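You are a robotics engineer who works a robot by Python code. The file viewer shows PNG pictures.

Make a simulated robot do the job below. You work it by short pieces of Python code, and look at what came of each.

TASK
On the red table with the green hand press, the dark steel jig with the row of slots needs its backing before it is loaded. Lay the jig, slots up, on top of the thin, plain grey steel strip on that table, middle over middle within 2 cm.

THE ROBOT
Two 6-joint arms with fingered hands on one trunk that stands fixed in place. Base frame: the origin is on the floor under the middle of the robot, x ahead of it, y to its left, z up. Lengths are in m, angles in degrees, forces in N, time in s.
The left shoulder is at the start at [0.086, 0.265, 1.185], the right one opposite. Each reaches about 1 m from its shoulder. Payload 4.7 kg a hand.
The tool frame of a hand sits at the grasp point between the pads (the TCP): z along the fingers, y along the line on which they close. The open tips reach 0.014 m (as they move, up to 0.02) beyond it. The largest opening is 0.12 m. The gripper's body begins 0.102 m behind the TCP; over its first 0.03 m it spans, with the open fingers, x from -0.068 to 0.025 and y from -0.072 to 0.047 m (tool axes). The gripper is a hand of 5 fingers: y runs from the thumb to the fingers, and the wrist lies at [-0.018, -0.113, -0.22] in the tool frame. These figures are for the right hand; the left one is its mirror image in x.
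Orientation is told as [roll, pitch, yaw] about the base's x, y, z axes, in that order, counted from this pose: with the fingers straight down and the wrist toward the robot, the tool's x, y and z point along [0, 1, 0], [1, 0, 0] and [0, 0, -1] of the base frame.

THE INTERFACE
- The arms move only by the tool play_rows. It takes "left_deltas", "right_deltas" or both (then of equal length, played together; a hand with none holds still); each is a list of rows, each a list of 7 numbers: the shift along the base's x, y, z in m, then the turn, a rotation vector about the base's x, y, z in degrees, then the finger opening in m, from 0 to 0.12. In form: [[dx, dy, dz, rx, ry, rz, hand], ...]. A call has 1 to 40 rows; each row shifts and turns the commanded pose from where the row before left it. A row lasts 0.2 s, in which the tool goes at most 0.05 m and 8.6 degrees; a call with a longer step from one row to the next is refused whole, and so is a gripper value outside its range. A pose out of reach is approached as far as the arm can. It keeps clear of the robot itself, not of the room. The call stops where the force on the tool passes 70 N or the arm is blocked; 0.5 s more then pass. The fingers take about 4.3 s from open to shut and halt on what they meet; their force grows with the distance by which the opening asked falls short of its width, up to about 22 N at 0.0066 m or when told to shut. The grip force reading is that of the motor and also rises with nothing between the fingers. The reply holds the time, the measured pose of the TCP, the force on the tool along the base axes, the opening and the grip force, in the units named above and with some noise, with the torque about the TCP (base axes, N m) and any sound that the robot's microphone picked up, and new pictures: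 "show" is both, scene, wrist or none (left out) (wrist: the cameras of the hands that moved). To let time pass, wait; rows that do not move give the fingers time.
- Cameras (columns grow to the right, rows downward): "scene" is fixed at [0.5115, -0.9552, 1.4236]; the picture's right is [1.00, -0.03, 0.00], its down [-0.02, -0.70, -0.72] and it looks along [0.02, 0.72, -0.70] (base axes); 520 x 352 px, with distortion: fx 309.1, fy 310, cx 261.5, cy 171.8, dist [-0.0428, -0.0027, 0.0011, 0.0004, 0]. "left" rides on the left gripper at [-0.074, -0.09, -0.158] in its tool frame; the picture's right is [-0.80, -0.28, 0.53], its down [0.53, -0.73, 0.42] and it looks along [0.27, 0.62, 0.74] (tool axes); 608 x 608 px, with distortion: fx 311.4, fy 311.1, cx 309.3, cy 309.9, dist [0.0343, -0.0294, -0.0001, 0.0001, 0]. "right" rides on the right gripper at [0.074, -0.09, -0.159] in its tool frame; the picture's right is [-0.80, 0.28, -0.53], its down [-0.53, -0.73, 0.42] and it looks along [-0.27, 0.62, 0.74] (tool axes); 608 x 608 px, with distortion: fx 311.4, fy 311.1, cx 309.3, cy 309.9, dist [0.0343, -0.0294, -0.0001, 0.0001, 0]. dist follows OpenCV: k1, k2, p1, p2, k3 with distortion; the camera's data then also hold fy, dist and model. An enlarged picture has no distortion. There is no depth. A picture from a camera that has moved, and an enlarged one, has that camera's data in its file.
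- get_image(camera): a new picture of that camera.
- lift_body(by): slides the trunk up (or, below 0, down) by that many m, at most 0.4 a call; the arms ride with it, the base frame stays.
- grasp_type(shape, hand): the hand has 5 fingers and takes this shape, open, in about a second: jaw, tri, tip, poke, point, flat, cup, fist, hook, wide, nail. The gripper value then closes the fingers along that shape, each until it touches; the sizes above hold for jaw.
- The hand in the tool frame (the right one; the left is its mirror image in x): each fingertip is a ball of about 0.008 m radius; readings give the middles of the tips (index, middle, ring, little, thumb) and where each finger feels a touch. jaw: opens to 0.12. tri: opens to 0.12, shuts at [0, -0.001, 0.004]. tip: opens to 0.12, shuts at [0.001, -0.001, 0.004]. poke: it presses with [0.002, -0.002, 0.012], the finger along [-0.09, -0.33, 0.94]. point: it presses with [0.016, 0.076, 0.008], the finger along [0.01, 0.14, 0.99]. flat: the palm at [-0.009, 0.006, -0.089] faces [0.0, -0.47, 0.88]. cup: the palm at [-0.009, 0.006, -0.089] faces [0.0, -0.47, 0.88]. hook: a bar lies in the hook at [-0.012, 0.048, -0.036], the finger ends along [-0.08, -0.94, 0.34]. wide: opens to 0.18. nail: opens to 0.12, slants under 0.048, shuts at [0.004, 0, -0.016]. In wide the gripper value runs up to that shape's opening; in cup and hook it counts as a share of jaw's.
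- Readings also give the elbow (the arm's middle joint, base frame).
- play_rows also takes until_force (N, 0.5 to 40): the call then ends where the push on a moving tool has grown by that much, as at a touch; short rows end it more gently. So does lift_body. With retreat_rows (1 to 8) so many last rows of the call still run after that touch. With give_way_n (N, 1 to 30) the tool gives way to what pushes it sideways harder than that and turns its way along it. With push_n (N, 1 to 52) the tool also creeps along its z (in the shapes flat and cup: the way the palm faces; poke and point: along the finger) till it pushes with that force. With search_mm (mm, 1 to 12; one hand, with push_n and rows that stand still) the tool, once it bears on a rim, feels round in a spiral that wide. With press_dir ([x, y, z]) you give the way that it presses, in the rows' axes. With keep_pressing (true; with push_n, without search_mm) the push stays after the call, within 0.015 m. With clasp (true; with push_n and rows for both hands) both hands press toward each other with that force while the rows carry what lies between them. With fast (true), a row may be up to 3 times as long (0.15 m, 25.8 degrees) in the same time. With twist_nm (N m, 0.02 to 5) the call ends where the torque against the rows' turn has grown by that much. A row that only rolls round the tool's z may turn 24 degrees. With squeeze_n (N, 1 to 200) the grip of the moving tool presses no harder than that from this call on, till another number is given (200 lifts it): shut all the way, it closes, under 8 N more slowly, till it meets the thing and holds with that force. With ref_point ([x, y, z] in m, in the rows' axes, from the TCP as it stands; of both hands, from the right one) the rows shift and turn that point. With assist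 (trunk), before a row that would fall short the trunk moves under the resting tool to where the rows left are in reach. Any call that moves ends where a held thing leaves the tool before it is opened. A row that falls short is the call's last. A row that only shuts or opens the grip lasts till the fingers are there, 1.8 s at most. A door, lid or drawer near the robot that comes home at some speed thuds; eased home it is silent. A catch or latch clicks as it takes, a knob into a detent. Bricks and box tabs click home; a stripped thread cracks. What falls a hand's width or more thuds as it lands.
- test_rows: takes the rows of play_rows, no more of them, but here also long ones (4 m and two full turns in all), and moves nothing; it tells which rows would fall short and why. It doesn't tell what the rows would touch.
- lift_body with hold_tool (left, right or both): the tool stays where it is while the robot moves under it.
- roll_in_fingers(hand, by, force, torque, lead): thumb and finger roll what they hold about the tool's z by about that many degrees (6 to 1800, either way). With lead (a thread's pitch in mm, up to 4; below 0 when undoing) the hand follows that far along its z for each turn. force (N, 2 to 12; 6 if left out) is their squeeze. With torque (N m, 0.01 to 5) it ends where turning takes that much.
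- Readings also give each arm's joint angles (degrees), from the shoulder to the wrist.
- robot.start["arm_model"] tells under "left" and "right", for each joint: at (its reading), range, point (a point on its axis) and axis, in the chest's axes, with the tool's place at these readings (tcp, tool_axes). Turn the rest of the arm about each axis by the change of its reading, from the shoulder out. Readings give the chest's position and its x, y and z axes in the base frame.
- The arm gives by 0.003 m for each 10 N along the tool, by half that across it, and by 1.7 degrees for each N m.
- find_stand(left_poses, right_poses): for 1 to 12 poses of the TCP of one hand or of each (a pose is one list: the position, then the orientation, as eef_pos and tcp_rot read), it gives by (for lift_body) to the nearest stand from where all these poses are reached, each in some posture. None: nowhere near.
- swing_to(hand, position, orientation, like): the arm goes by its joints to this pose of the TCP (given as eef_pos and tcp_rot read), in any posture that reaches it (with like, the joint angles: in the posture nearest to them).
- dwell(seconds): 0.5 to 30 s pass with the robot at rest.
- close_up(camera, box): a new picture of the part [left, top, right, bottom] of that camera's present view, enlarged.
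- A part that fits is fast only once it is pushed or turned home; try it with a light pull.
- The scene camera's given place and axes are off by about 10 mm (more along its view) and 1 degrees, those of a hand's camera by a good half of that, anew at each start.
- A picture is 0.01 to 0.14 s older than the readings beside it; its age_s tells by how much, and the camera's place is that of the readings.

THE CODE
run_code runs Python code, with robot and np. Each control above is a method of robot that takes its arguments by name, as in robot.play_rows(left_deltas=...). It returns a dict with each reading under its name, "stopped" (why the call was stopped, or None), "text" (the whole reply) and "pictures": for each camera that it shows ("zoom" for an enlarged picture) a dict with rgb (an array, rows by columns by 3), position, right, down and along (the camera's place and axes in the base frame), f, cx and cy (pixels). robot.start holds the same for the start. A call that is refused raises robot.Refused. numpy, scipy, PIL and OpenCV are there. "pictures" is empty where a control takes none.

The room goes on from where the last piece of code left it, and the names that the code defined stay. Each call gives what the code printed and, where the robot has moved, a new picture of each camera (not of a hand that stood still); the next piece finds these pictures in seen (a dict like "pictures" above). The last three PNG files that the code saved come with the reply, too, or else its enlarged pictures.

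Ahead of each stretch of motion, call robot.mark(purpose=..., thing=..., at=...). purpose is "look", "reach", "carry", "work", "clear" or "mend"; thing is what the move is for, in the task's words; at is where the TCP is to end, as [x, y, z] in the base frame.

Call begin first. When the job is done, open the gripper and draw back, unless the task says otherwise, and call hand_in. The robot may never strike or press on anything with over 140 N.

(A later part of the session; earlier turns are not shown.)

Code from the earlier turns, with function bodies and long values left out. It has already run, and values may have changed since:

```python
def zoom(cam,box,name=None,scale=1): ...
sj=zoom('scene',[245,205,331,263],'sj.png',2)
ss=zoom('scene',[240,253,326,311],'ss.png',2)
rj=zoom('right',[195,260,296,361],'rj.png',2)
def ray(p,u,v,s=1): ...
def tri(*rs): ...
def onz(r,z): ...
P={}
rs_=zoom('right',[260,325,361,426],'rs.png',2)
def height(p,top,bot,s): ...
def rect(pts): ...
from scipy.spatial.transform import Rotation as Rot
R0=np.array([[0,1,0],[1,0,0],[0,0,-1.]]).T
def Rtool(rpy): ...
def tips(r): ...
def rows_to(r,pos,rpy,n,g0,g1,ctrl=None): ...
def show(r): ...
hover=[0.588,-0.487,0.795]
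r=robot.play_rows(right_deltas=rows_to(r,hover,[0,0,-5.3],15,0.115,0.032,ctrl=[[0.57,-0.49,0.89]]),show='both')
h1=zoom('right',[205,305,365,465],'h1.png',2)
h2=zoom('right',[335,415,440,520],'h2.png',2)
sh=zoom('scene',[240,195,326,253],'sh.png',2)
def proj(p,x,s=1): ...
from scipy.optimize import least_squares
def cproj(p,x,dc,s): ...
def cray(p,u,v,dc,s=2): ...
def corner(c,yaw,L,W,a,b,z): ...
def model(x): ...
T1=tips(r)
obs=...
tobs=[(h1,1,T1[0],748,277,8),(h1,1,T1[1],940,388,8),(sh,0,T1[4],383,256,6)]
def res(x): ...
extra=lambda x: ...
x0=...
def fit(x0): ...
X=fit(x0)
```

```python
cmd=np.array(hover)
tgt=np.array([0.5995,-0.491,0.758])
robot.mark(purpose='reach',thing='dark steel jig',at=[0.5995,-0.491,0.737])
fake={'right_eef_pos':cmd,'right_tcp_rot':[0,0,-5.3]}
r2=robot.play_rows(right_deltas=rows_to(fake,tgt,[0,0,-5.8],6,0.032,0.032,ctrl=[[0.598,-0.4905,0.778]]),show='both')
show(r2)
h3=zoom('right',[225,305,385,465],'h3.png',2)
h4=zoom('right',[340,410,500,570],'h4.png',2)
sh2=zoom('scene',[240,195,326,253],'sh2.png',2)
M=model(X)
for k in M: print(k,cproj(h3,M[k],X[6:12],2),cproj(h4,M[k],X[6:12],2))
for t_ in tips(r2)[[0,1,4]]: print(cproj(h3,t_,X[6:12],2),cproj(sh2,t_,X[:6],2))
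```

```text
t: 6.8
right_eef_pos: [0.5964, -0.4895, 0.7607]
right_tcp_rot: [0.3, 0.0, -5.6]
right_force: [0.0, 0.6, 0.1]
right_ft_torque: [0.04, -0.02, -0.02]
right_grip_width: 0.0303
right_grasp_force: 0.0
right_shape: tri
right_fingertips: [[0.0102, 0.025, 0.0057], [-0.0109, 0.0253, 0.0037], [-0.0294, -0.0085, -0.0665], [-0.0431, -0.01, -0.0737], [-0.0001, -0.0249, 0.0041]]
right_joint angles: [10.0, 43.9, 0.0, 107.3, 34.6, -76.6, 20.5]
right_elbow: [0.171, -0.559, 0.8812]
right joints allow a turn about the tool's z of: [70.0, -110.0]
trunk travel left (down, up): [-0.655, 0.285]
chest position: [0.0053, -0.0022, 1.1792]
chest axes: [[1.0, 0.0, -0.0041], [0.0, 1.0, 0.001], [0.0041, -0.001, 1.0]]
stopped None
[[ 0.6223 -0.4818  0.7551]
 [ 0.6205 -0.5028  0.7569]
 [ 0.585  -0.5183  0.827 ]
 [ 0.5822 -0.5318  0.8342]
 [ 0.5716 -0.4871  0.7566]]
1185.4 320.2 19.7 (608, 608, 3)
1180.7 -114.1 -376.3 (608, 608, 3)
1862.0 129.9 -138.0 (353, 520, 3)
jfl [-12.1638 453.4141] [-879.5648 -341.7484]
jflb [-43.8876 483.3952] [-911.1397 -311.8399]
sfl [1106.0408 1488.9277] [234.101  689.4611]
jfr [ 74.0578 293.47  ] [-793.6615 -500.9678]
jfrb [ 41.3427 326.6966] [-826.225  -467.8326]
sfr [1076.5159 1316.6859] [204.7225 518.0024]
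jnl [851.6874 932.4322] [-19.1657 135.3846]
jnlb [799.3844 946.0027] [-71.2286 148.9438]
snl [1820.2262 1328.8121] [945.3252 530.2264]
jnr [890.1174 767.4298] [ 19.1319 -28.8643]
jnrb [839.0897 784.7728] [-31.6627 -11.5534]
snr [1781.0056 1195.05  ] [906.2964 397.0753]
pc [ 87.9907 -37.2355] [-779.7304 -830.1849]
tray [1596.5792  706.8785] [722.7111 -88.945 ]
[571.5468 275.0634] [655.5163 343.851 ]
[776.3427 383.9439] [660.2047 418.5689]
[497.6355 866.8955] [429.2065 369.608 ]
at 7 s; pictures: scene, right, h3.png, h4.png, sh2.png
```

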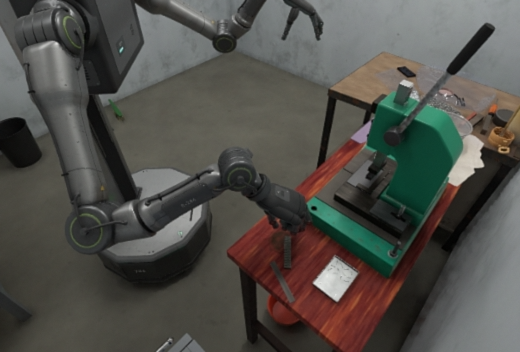

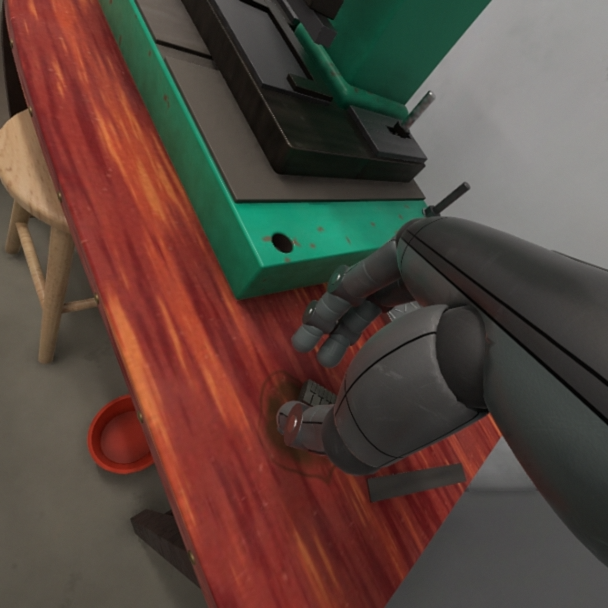

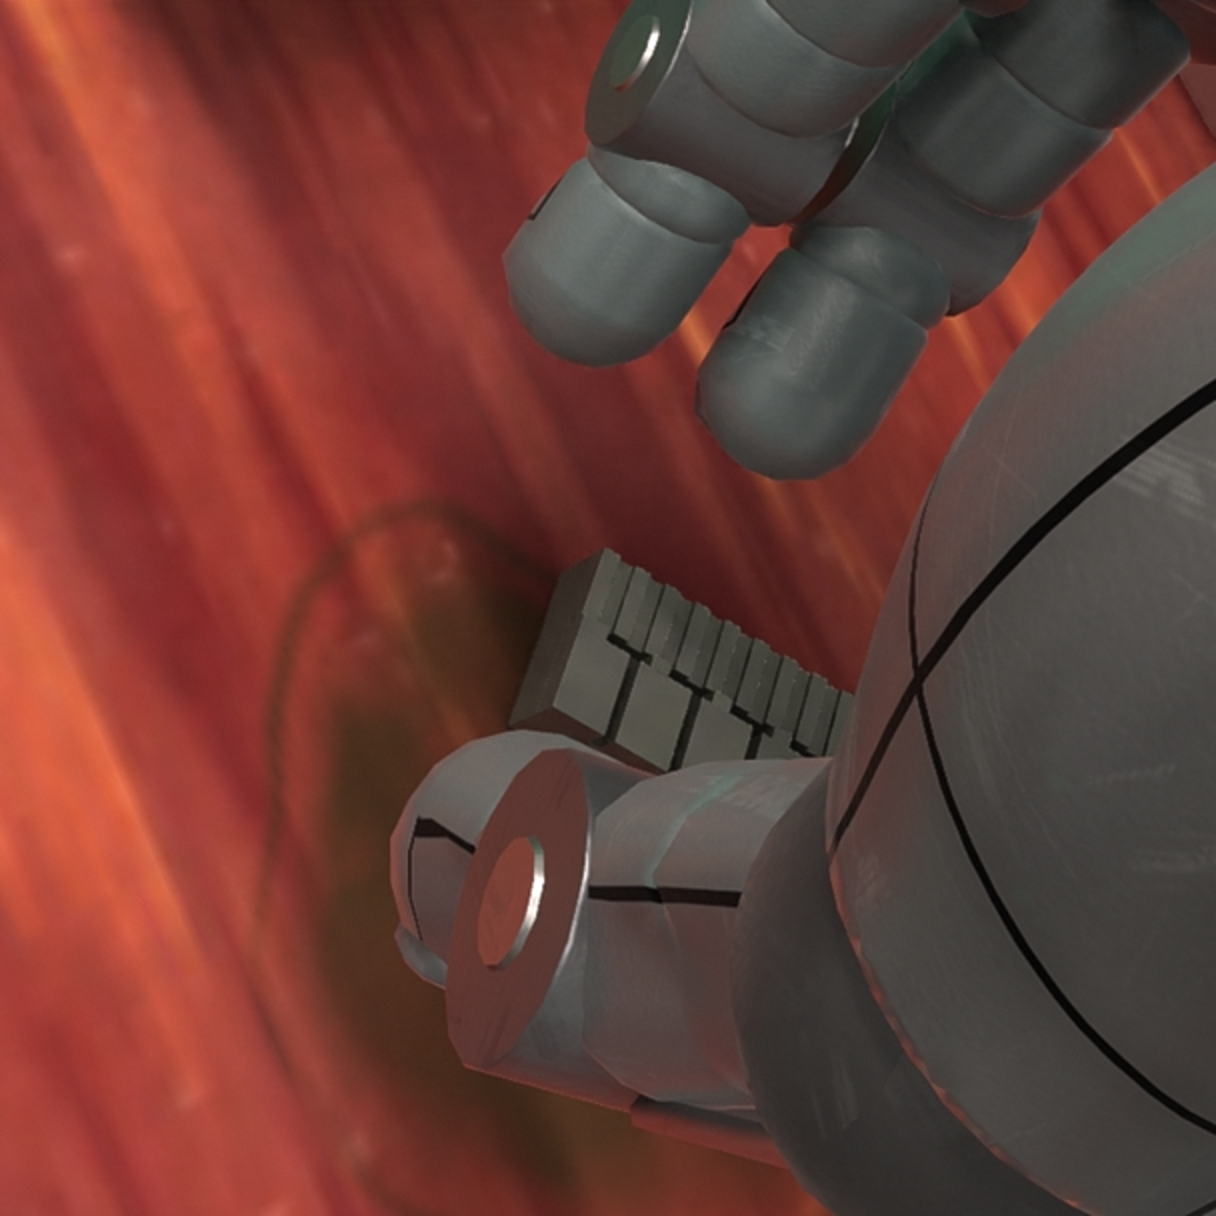

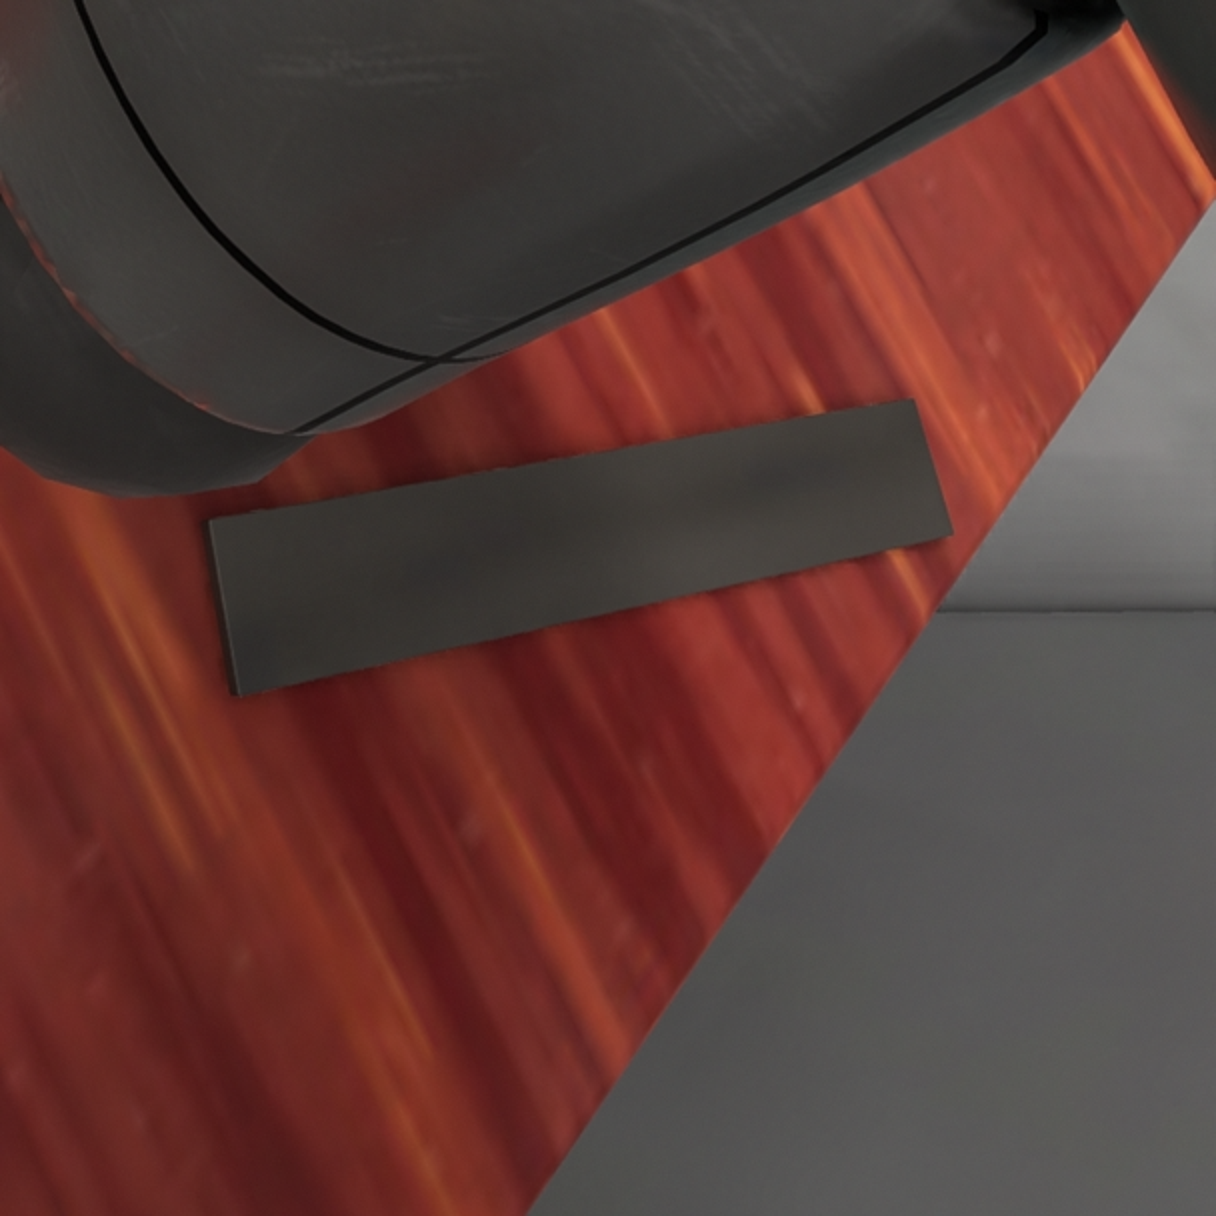

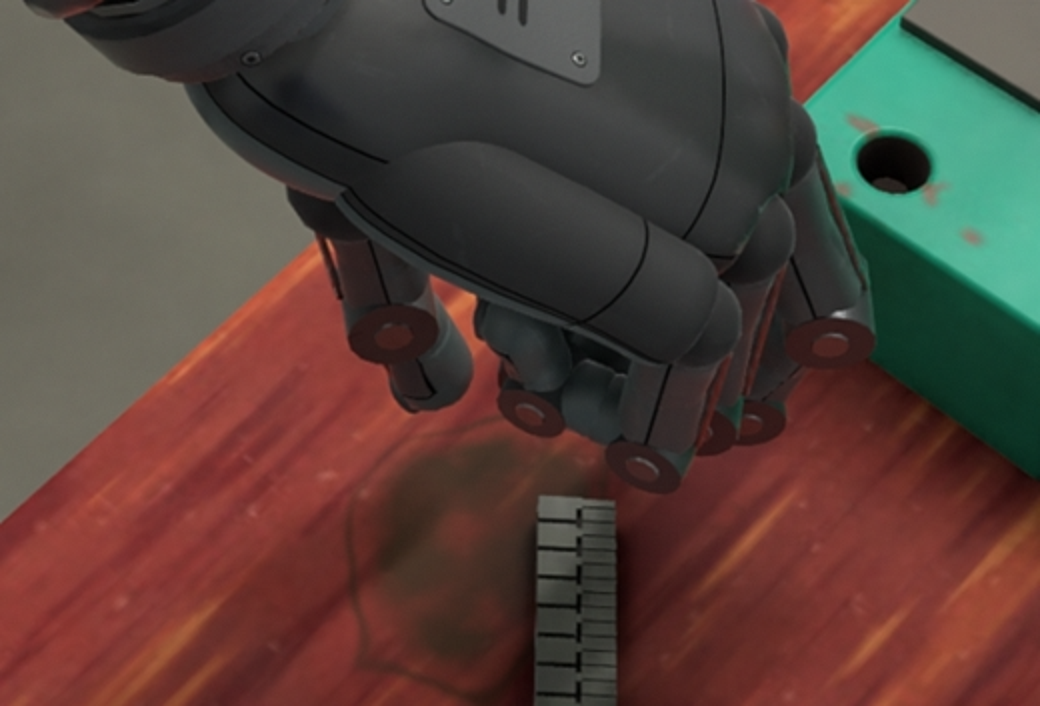

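```python
s3=zoom('scene',[245,222,331,280],'s3.png',2)
s4=zoom('scene',[220,195,390,320],'s4.png',2)
h5=zoom('right',[270,345,371,446],'h5.png',2)
print(h5['position'],h3['position'])
```

```text
1856.4 99.7 -299.9 (353, 520, 3)
859.7 136.6 -64.5 (353, 520, 3)
1877.3 236.7 -210.2 (608, 608, 3)
[ 0.5134 -0.4101  0.9186] [ 0.5135 -0.41    0.9186]
at 7 s; pictures: s3.png, s4.png, h5.png
```

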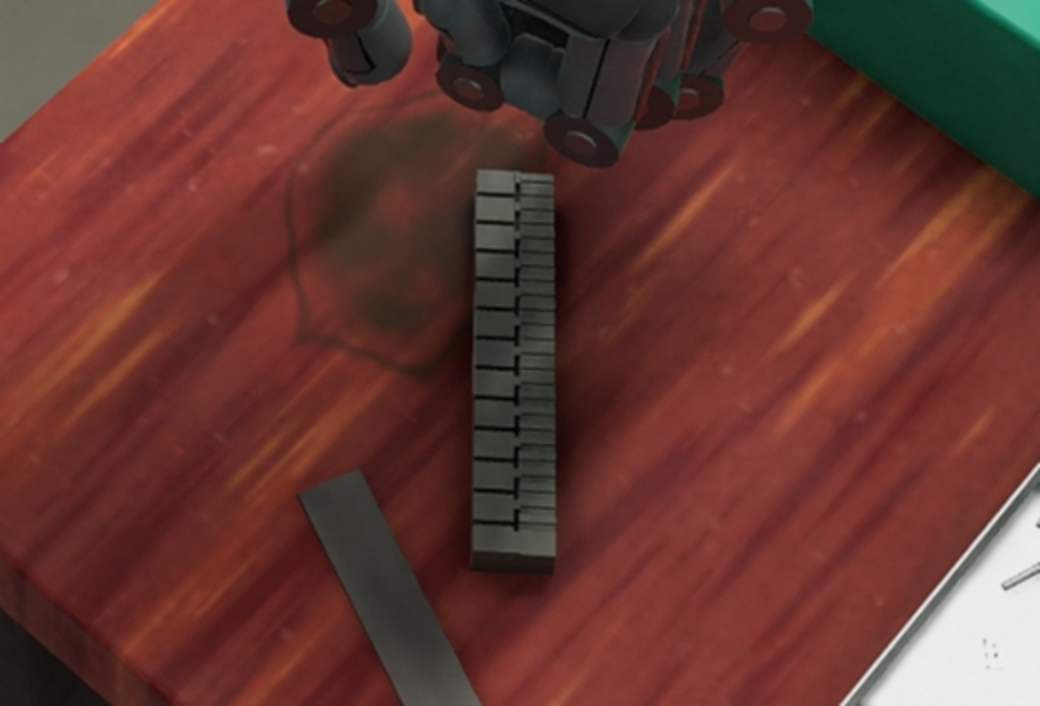

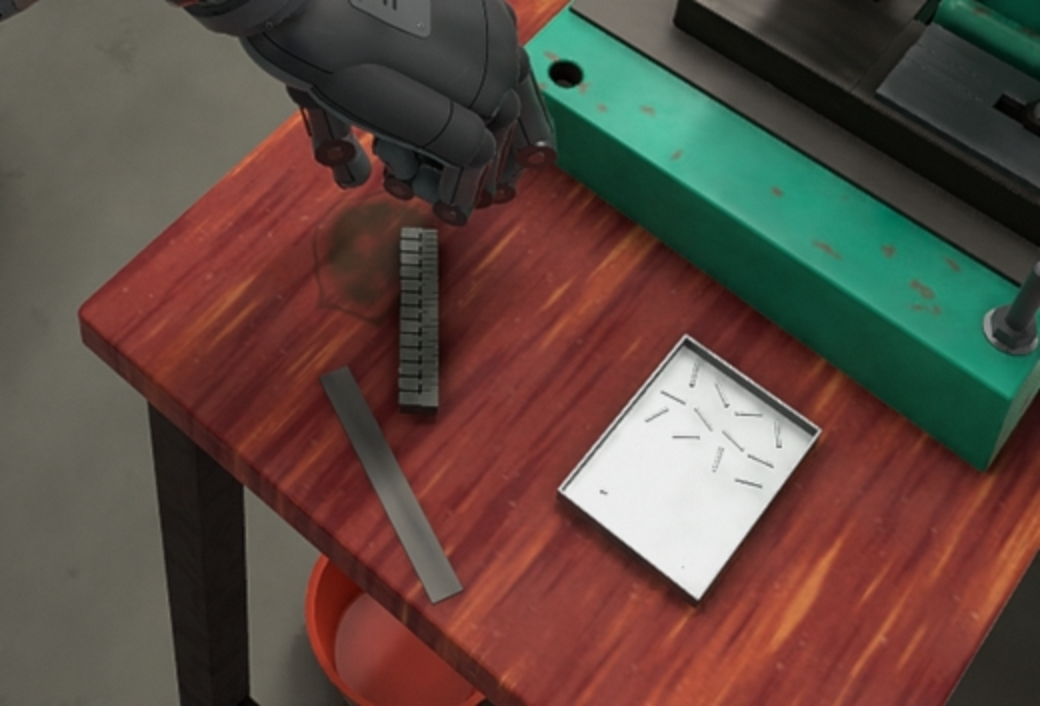

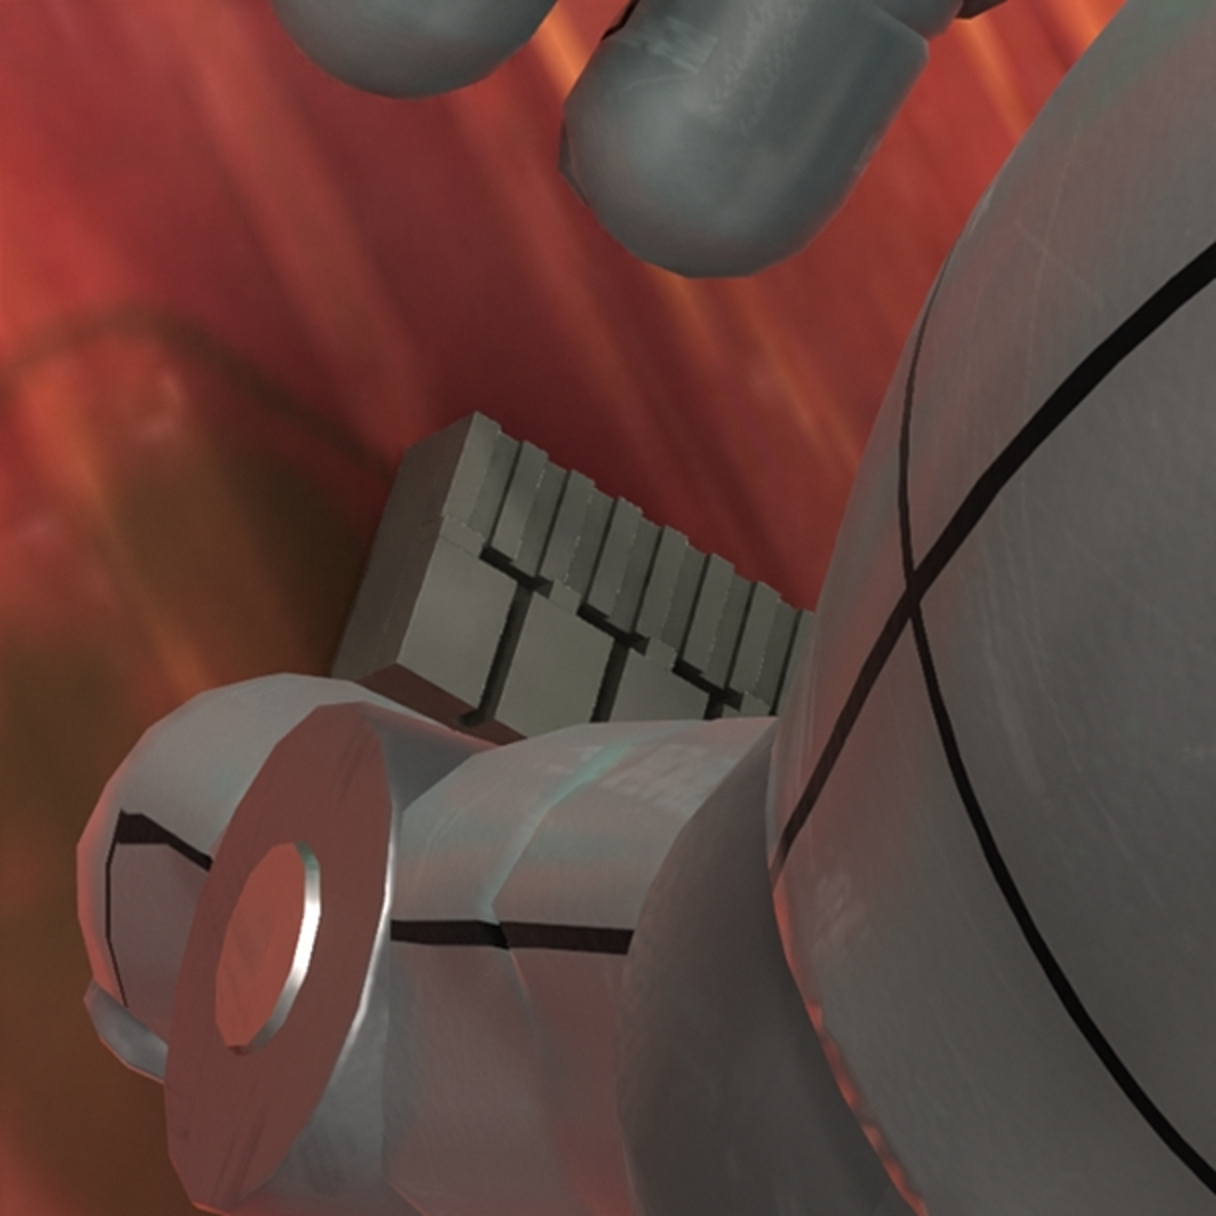

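```python
obs+=[(h4,1,'sfl',240,695),(h4,1,'sfr',211,520),(h4,1,'snl',953,533),(h4,1,'snr',914,399)]
T2=tips(r2)
tobs+=[(sh2,0,T2[4],432,372,6)]
obs2=[(s3,0,(1,-1,1),477,169),(s3,0,(1,1,1),554,174),(s3,0,(-1,-1,1),471,550),(s3,0,(-1,1,1),556,556),(s3,0,(-1,-1,0),471,569),(s3,0,(-1,1,0),553,574),
(h5,1,(1,-1,1),397,663),(h5,1,(1,1,1),477,410),(h5,1,(1,1,0),405,451),(h3,1,(1,-1,0),508,724)]
def extra(x):
    o=[];dc=[x[:6],x[6:12]]
    for p,c,(a,b,t),u,v in obs2:
        o+=list((cproj(p,corner(x[29:31],x[31],x[16],x[17],a,b,x[12]+t*x[18]),dc[c],2)-[u,v])/(2 if c==0 else 4))
    return o
X=fit(np.r_[X,0.599,-0.548,-0.1]); print('new jig',X[29:31],np.degrees(X[31]))
M=model(X);print({k:M[k] for k in M if k[0]=='s'})
```

```text
cost 69.2643686200621 max 8.48643968936338
scene [ 0.0001  0.0037 -0.0088] [-0.274   0.6495  0.6674] hand [ 0.0019 -0.0019  0.0025] [0.0808 0.045  0.2753]
zt 0.7240484408551519 0.0009851144635022208
jig [ 0.5993 -0.4909 -0.1034  0.091   0.0165  0.0087] -5.923491706564033 [0.0007 0.0006 0.0042 0.0003 0.0002 0.0002]
strip [ 0.5768 -0.625   0.3658  0.11    0.0139] 20.95604219120388 [0.0008 0.0008 0.0032 0.0005 0.0002]
tray [ 0.6476 -0.6374  0.7327]
new jig [ 0.5981 -0.5501] -6.524014535549544
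{'sfl': array([ 0.5507, -0.5761,  0.725 ]), 'sfr': array([ 0.5636, -0.5711,  0.725 ]), 'snl': array([ 0.59  , -0.6788,  0.725 ]), 'snr': array([ 0.603 , -0.6739,  0.725 ])}
at 7 s; pictures: none, as the robot has not moved
```

```python
dc=[X[:6],X[6:12]]
for p,c,k,u,v in obs: print(c,k,cproj(p,M[k],dc[c],2)-[u,v])
for p,c,Xx,u,v,sg in tobs: print('tip',c,cproj(p,Xx,dc[c],2)-[u,v])
for p,c,(a,b,t),u,v in obs2: print(c,a,b,t,cproj(p,corner(X[29:31],X[31],X[16],X[17],a,b,X[12]+t*X[18]),dc[c],2)-[u,v],onz(cray(p,u,v,dc[c]),X[12]+t*X[18]))
```

```text
0 jfl [1.7699 0.1275]
0 jfr [0.3642 0.2314]
0 jnl [ 1.5685 -0.5453]
0 jnr [-1.0083  0.0877]
0 jnlb [-0.3393  1.3205]
0 jnrb [-0.506   0.9434]
0 sfl [-0.2632 -0.4268]
0 sfr [-0.0713  0.1779]
0 snl [0.8443 1.6489]
0 snr [0.7912 0.0069]
0 tray [-0.5077  0.4199]
1 jfl [-0.009   0.5157]
1 jfr [ 0.4667 -0.1561]
1 jnl [0.3647 2.115 ]
1 jnr [ 0.3187 -1.7668]
1 jnlb [ 0.6209 -0.2536]
1 jflb [-0.5409  1.208 ]
1 pc [0.5285 1.2173]
1 sfl [ 0.3891 -3.5755]
1 sfr [-0.9151 -1.81  ]
1 tray [ 0.0293 -0.9359]
1 jfl [-1.2067 -0.6931]
1 jfr [ 0.5054 -0.0941]
1 jflb [-3.1344  0.0716]
1 pc [-0.7485 -1.0379]
1 sfl [5.6468 4.3024]
1 snl [2.2452 1.0157]
1 snr [0.168  3.3874]
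1 sfl [-2.4597 -3.0049]
1 sfr [-3.2025  0.5202]
1 snl [-4.0933 -1.6971]
1 snr [-4.4523 -0.8379]
tip 1 [-7.2694 -1.1383]
tip 1 [ 7.1583 -3.2995]
tip 0 [-0.4679  3.8467]
tip 0 [-2.197  -0.3543]
0 1 -1 1 [ 0.7647 -0.4808] [ 0.5949 -0.5041  0.7327]
0 1 1 1 [-1.0787 -1.3864] [ 0.6117 -0.5062  0.7327]
0 -1 -1 1 [ 1.7057 -1.3019] [ 0.5843 -0.5946  0.7327]
0 -1 1 1 [-1.6826 -2.4702] [ 0.6014 -0.5968  0.7327]
0 -1 -1 0 [-0.4644  0.6899] [ 0.5848 -0.5942  0.724 ]
0 -1 1 0 [-1.5096  0.5039] [ 0.6015 -0.5961  0.724 ]
1 1 -1 1 [-7.2254 -5.0649] [ 0.5949 -0.5045  0.7327]
1 1 1 1 [-3.1802 -2.5199] [ 0.6114 -0.5061  0.7327]
1 1 1 0 [-4.8946 -5.3956] [ 0.6112 -0.5062  0.724 ]
1 1 -1 0 [33.9458 18.5431] [ 0.5954 -0.5002  0.724 ]
at 7 s; pictures: none, as the robot has not moved
```

```python
obs2=obs2[:-1]
X=fit(X); print('new jig',X[29:31],np.degrees(X[31]))
s5=zoom('scene',[245,222,331,280],'s5.png',2)
h6=zoom('right',[270,345,371,446],'h6.png',2)
import cv2
def shift(a,b,box):
    l,t,r_,bt=box
    g=lambda p:cv2.cvtColor(p['rgb'],cv2.COLOR_RGB2GRAY)[t:bt,l:r_].astype(np.float32)
    return cv2.phaseCorrelate(g(a),g(b))
print(shift(s3,s5,(225,80,290,295)),shift(h5,h6,(190,195,380,340)))
```

```text
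cost 16.218622442519326 max 2.02806976293626
scene [ 0.0025  0.0033 -0.0099] [-0.2914  0.4658  0.6253] hand [ 0.0016 -0.0018  0.0023] [0.1314 0.1245 0.1198]
zt 0.7244436620329807 0.0009838016250249032
jig [ 0.5993 -0.491  -0.1003  0.091   0.0166  0.0084] -5.744073344074386 [0.0007 0.0006 0.0042 0.0003 0.0002 0.0003]
strip [ 0.5771 -0.6253  0.3676  0.1103  0.0139] 21.060684186597143 [0.0008 0.0008 0.0032 0.0005 0.0002]
tray [ 0.648  -0.6376  0.733 ]
new jig [ 0.5981 -0.5505] -6.226058283453551
1856.4 99.7 -299.9 (353, 520, 3)
1877.3 236.7 -210.2 (608, 608, 3)
((0.0069778807838787316, -0.013079645912327464), 0.9642550572446345) ((-0.02212996024654501, 0.02266672730061714), 0.9575152495172289)
at 7 s; pictures: s5.png, h6.png
```

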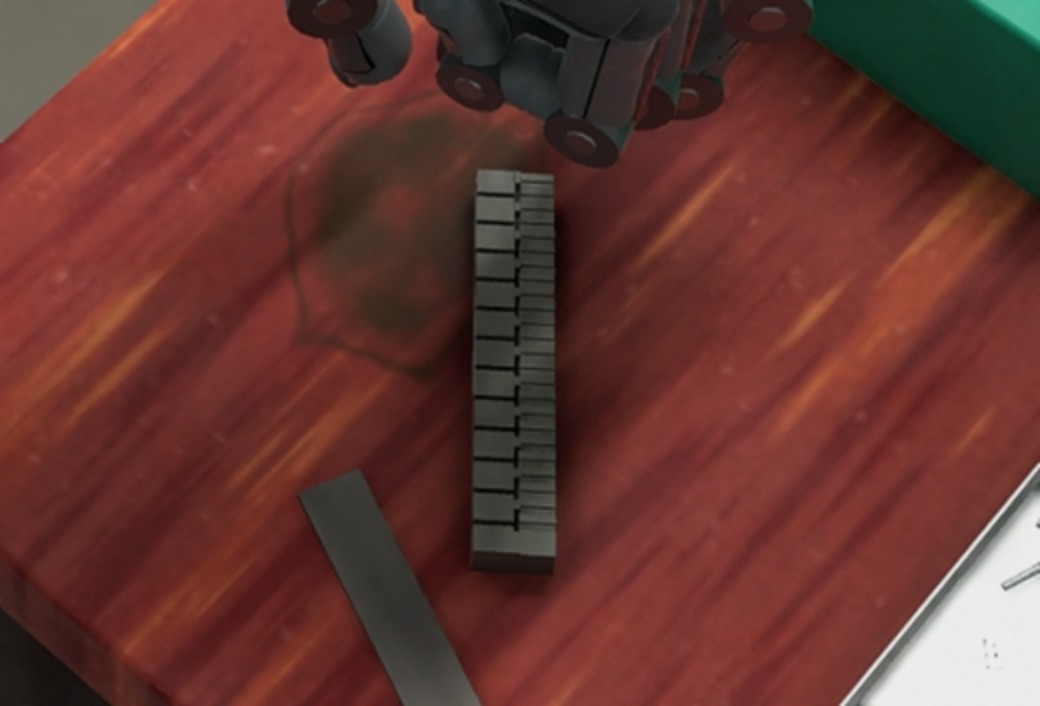

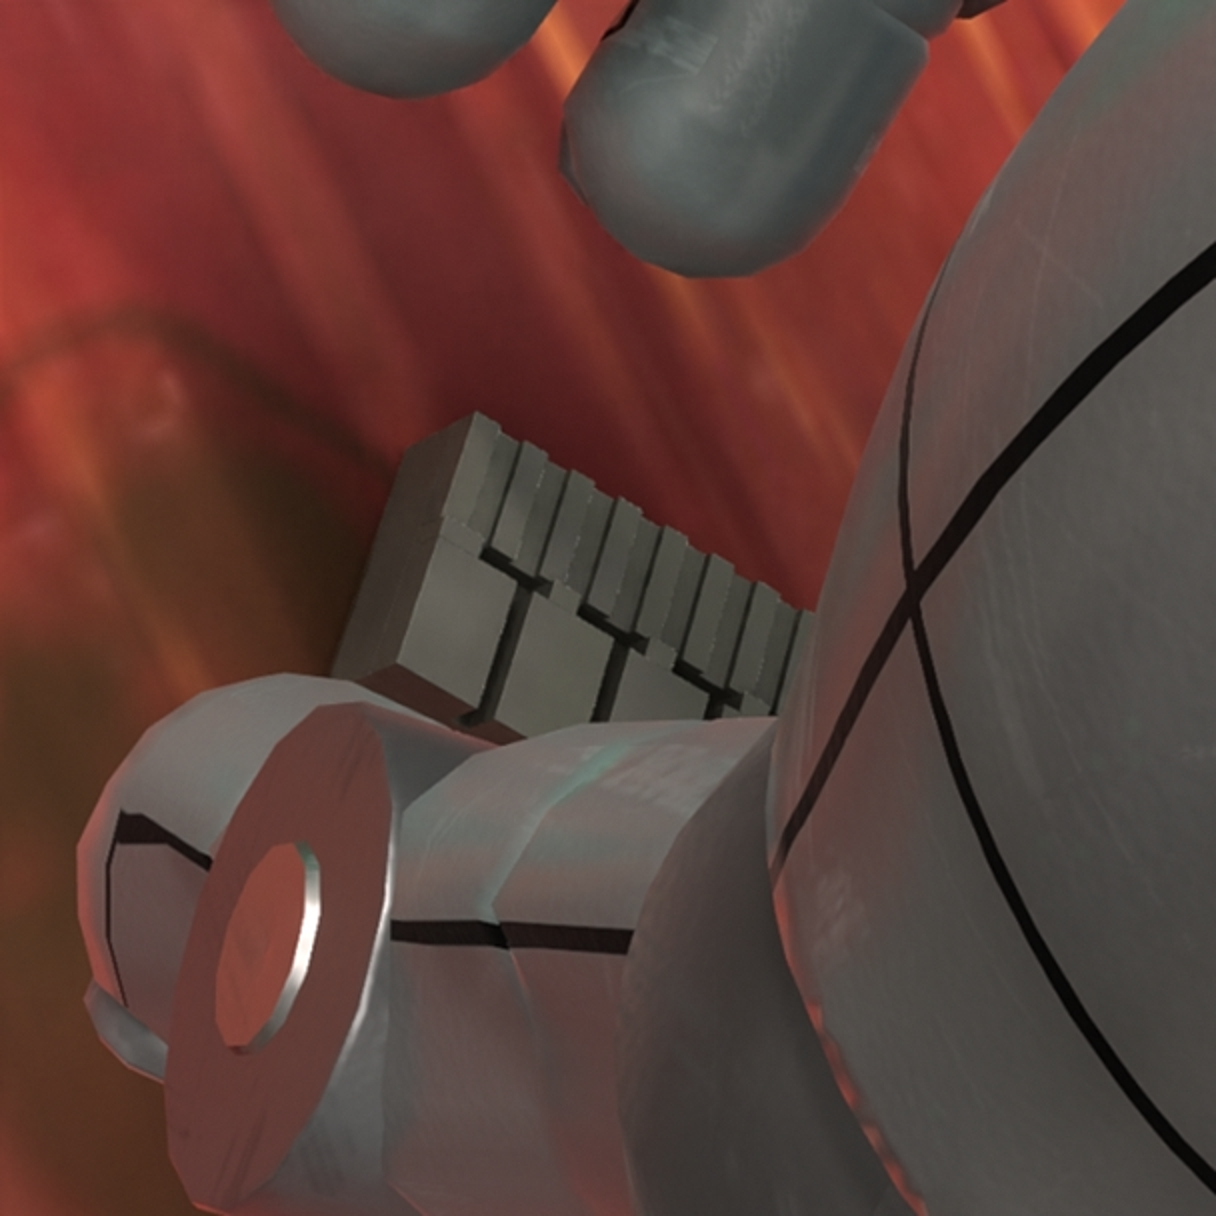

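```python
robot.mark(purpose='reach',thing='dark steel jig',at=[0.598,-0.5505,0.738])
r3=robot.play_rows(right_deltas=rows_to(r2,[0.598,-0.5505,0.751],[2,0.3,-6.2],7,0.032,0.032,ctrl=[[0.598,-0.543,0.762]]),show='none')
show(r3)
s6=zoom('scene',[245,222,331,280],'s6.png',2)
h7=zoom('right',[205,290,365,450],'h7.png',2)
dc=[X[:6],X[6:12]]
for a,b in [(1,-1),(1,1),(-1,-1),(-1,1)]:
    c_=corner(X[29:31],X[31],X[16],X[17],a,b,X[12]+X[18]); print(a,b,cproj(h7,c_,dc[1],2),cproj(s6,c_,dc[0],2))
```

```text
t: 8.7
right_eef_pos: [0.598, -0.5502, 0.7507]
right_tcp_rot: [1.4, 0.3, -6.5]
right_force: [0.4, 0.7, 0.1]
right_ft_torque: [0.02, 0.03, 0.03]
right_grip_width: 0.0303
right_grasp_force: 0.0
right_shape: tri
right_fingertips: [[0.0102, 0.025, 0.0057], [-0.0109, 0.0253, 0.0037], [-0.0294, -0.0085, -0.0665], [-0.0431, -0.01, -0.0737], [-0.0001, -0.0249, 0.0041]]
right_joint angles: [8.6, 50.0, 0.0, 99.5, 42.2, -68.4, 17.6]
right_elbow: [0.16, -0.5923, 0.9115]
right joints allow a turn about the tool's z of: [80.0, -110.0]
trunk travel left (down, up): [-0.655, 0.285]
chest position: [0.0053, -0.0024, 1.1792]
chest axes: [[1.0, 0.0, -0.0041], [0.0, 1.0, 0.0012], [0.0041, -0.0012, 1.0]]
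stopped None
[[ 0.624  -0.5428  0.7451]
 [ 0.6219 -0.5638  0.7466]
 [ 0.5864 -0.5801  0.8165]
 [ 0.5834 -0.5937  0.8234]
 [ 0.5732 -0.5474  0.7467]]
1856.4 99.7 -299.9 (353, 520, 3)
1186.7 396.0 76.3 (608, 608, 3)
1 -1 [155.1814 565.0536] [476.994  169.6649]
1 1 [243.7088 395.6458] [552.4907 173.5529]
-1 -1 [1071.2271 1053.6136] [472.9397 549.7564]
-1 1 [1107.6868  879.0147] [554.9141 554.3608]
at 9 s; pictures: scene, right, s6.png, h7.png
```

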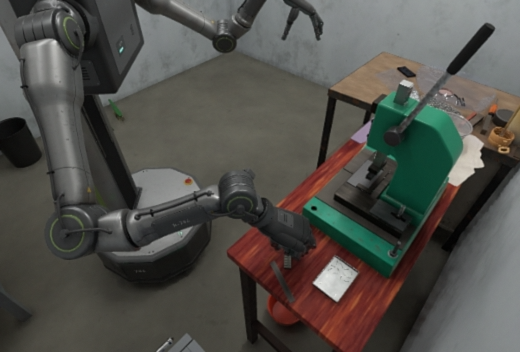

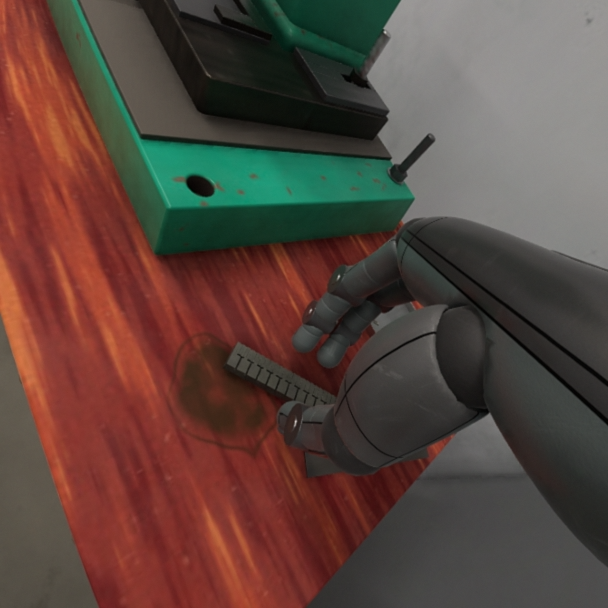

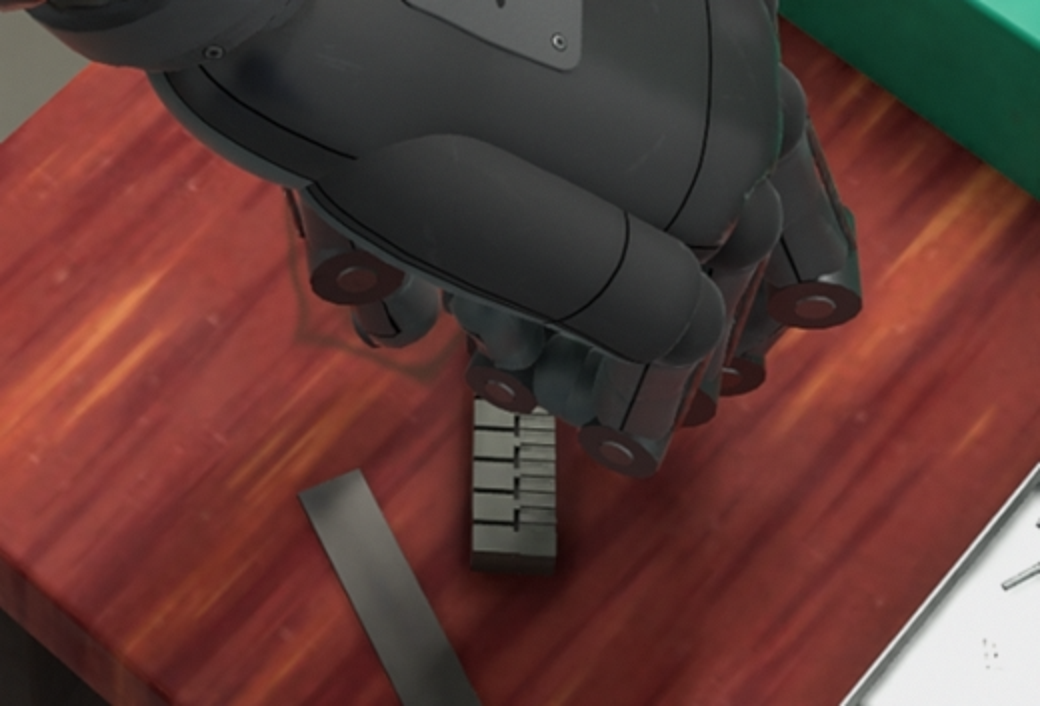

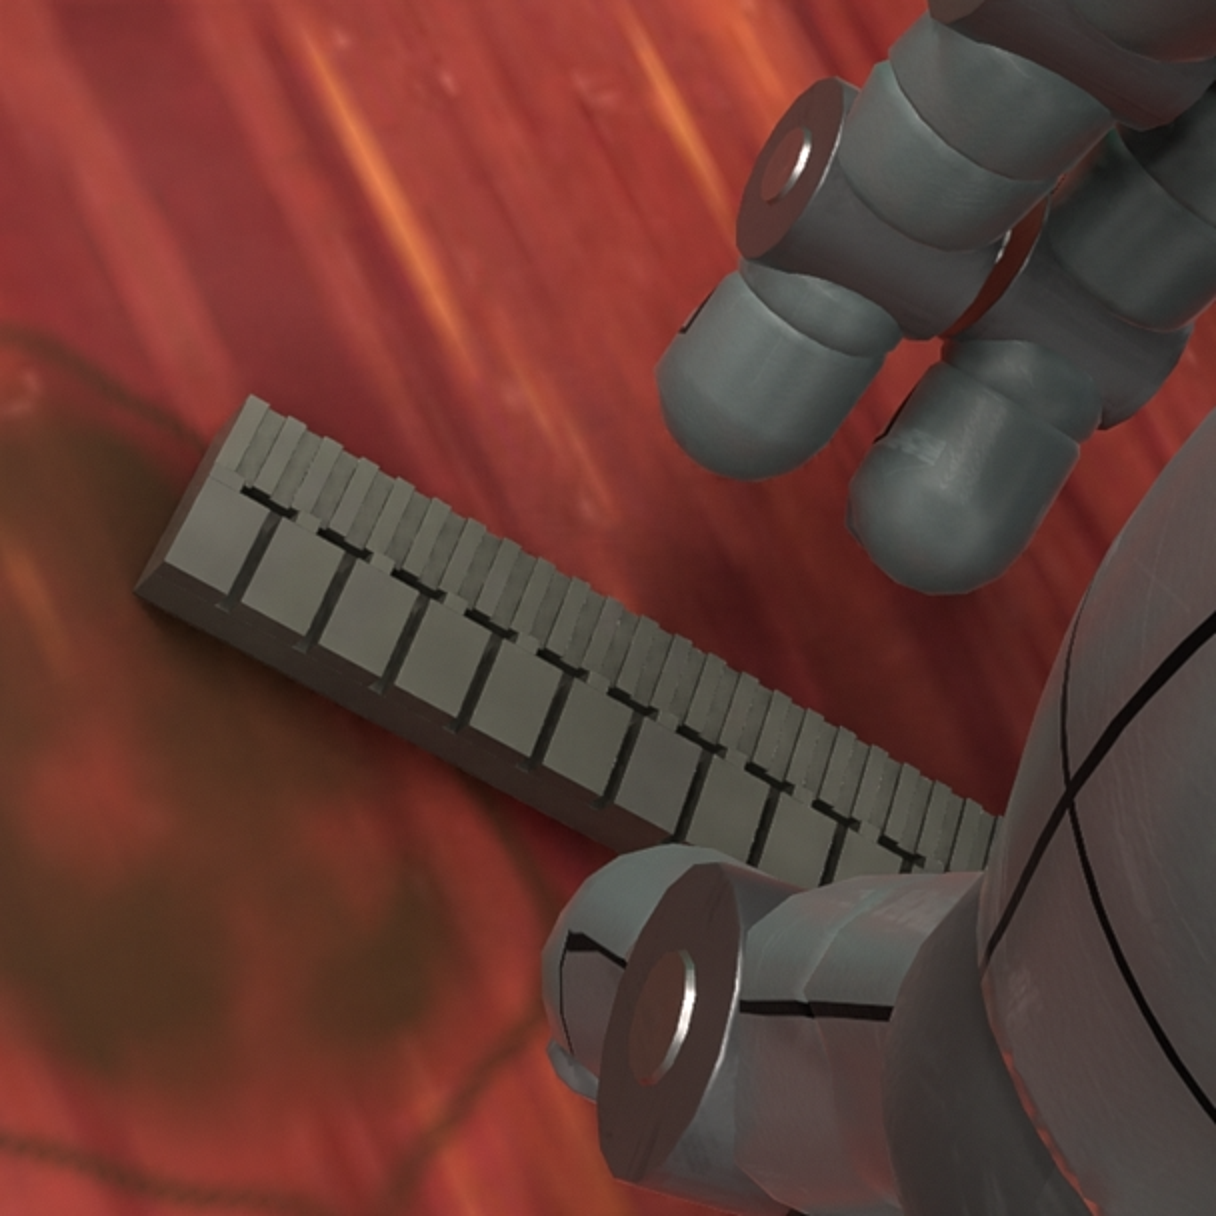

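```python
rows=[[0,0,-d,0,0,0,0.032] for d in [0.003,0.003,0.002,0.002]+[0.001]*9]
r4=robot.play_rows(right_deltas=rows,until_force=2.5,show='none')
show(r4)
```

```text
t: 11.7
right_eef_pos: [0.5988, -0.5513, 0.7339]
right_tcp_rot: [1.9, 0.3, -6.5]
right_force: [-0.4, -0.3, 2.3]
right_ft_torque: [0.0, -0.06, 0.01]
right_grip_width: 0.0304
right_grasp_force: 0.0
right_shape: tri
right_fingertips: [[0.0102, 0.025, 0.0057], [-0.0107, 0.024, 0.0052], [-0.0294, -0.0085, -0.0665], [-0.0431, -0.01, -0.0737], [-0.0001, -0.0249, 0.0041]]
right_touch: [-, [-0.0147, 0.0219, 0.0148], -, -, -]
right_joint angles: [8.3, 48.6, 0.0, 97.7, 41.8, -66.8, 16.3]
right_elbow: [0.1597, -0.5844, 0.9034]
right joints allow a turn about the tool's z of: [80.0, -120.0]
trunk travel left (down, up): [-0.655, 0.285]
chest position: [0.005, -0.0023, 1.1792]
chest axes: [[1.0, 0.0, -0.0038], [0.0, 1.0, 0.0011], [0.0038, -0.0011, 1.0]]
stopped in row 13 (right hand): the force on the tool changed by as much as was asked; the commanded pose now lies on the row's line, as far along as the tool got
stopped stopped in row 13 (right hand): the force on the tool changed by as much as was asked; the commanded pose now lies on the row's line, as far along as the tool got
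[[ 0.6248 -0.5438  0.7284]
 [ 0.6214 -0.5645  0.7282]
 [ 0.5871 -0.5818  0.7994]
 [ 0.5841 -0.5954  0.8062]
 [ 0.574  -0.5484  0.7299]]
at 12 s; pictures: scene, right
```

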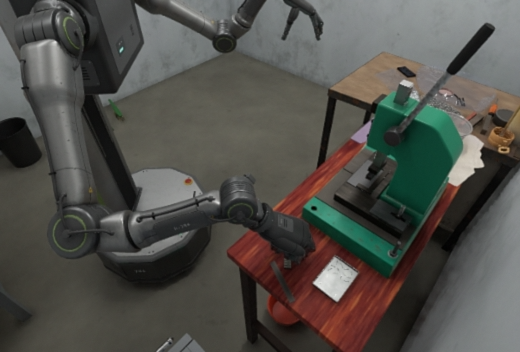

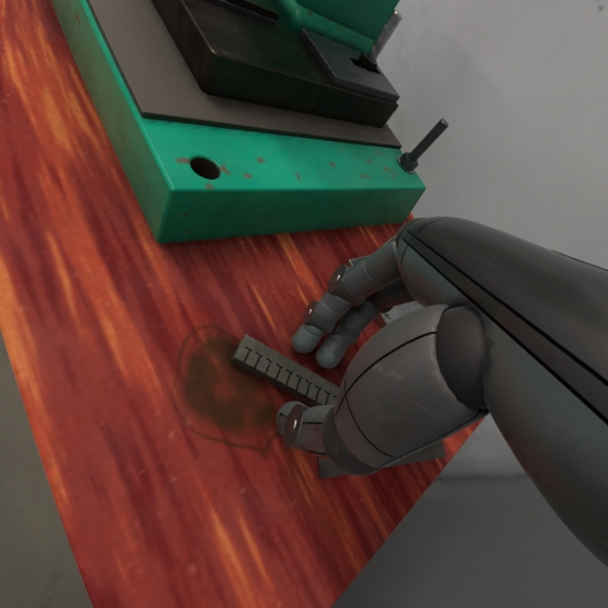

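```python
h8=zoom('right',[205,290,365,450],'h8.png',2)
h9=zoom('right',[305,385,465,545],'h9.png',2)
s7=zoom('scene',[245,222,331,280],'s7.png',2)
obs2+=[(h7,1,(1,-1,1),164,560),(h7,1,(1,1,1),251,394),(h7,1,(1,-1,0),134,591)]
tobs+=[(s6,0,tips(r3)[4],394,305,6)]
_e=extra
def extra(x): return _e(x)+[(x[12]-0.7198)/0.0007]
X=fit(X); print('new jig',X[29:31],np.degrees(X[31]))
dc=[X[:6],X[6:12]]
for a,b in [(1,-1),(1,1),(-1,-1),(-1,1)]:
    c_=corner(X[29:31],X[31],X[16],X[17],a,b,X[12]+X[18]); print(a,b,cproj(h8,c_,dc[1],2),cproj(s7,c_,dc[0],2))
```

```text
1186.7 396.0 76.3 (608, 608, 3)
1192.1 16.5 -285.6 (608, 608, 3)
1856.4 99.7 -299.9 (353, 520, 3)
cost 28.142633740773388 max 2.5314494964544045
scene [ 0.0034 -0.0001 -0.0137] [-0.6154  0.4406  0.5842] hand [ 0.0005 -0.0014  0.0046] [ 0.1018  0.1998 -0.004 ]
zt 0.7215720146475181 0.0005407292878385545
jig [ 0.6003 -0.4917 -0.098   0.0912  0.0166  0.0084] -5.614980217250811 [0.0005 0.0005 0.0033 0.0002 0.0001 0.0002]
strip [ 0.5783 -0.6267  0.368   0.111   0.014 ] 21.082553830465635 [0.0006 0.0006 0.0024 0.0004 0.0002]
tray [ 0.6498 -0.6387  0.7298]
new jig [ 0.5994 -0.5515] -6.2114330259937285
1 -1 [218.3084 525.3599] [477.7395 170.4247]
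1 1 [308.219  349.2629] [552.5962 174.3414]
-1 -1 [1180.6004 1045.0856] [473.3929 549.6875]
-1 1 [1213.4238  862.2962] [554.5974 554.3146]
at 12 s; pictures: h8.png, h9.png, s7.png
```

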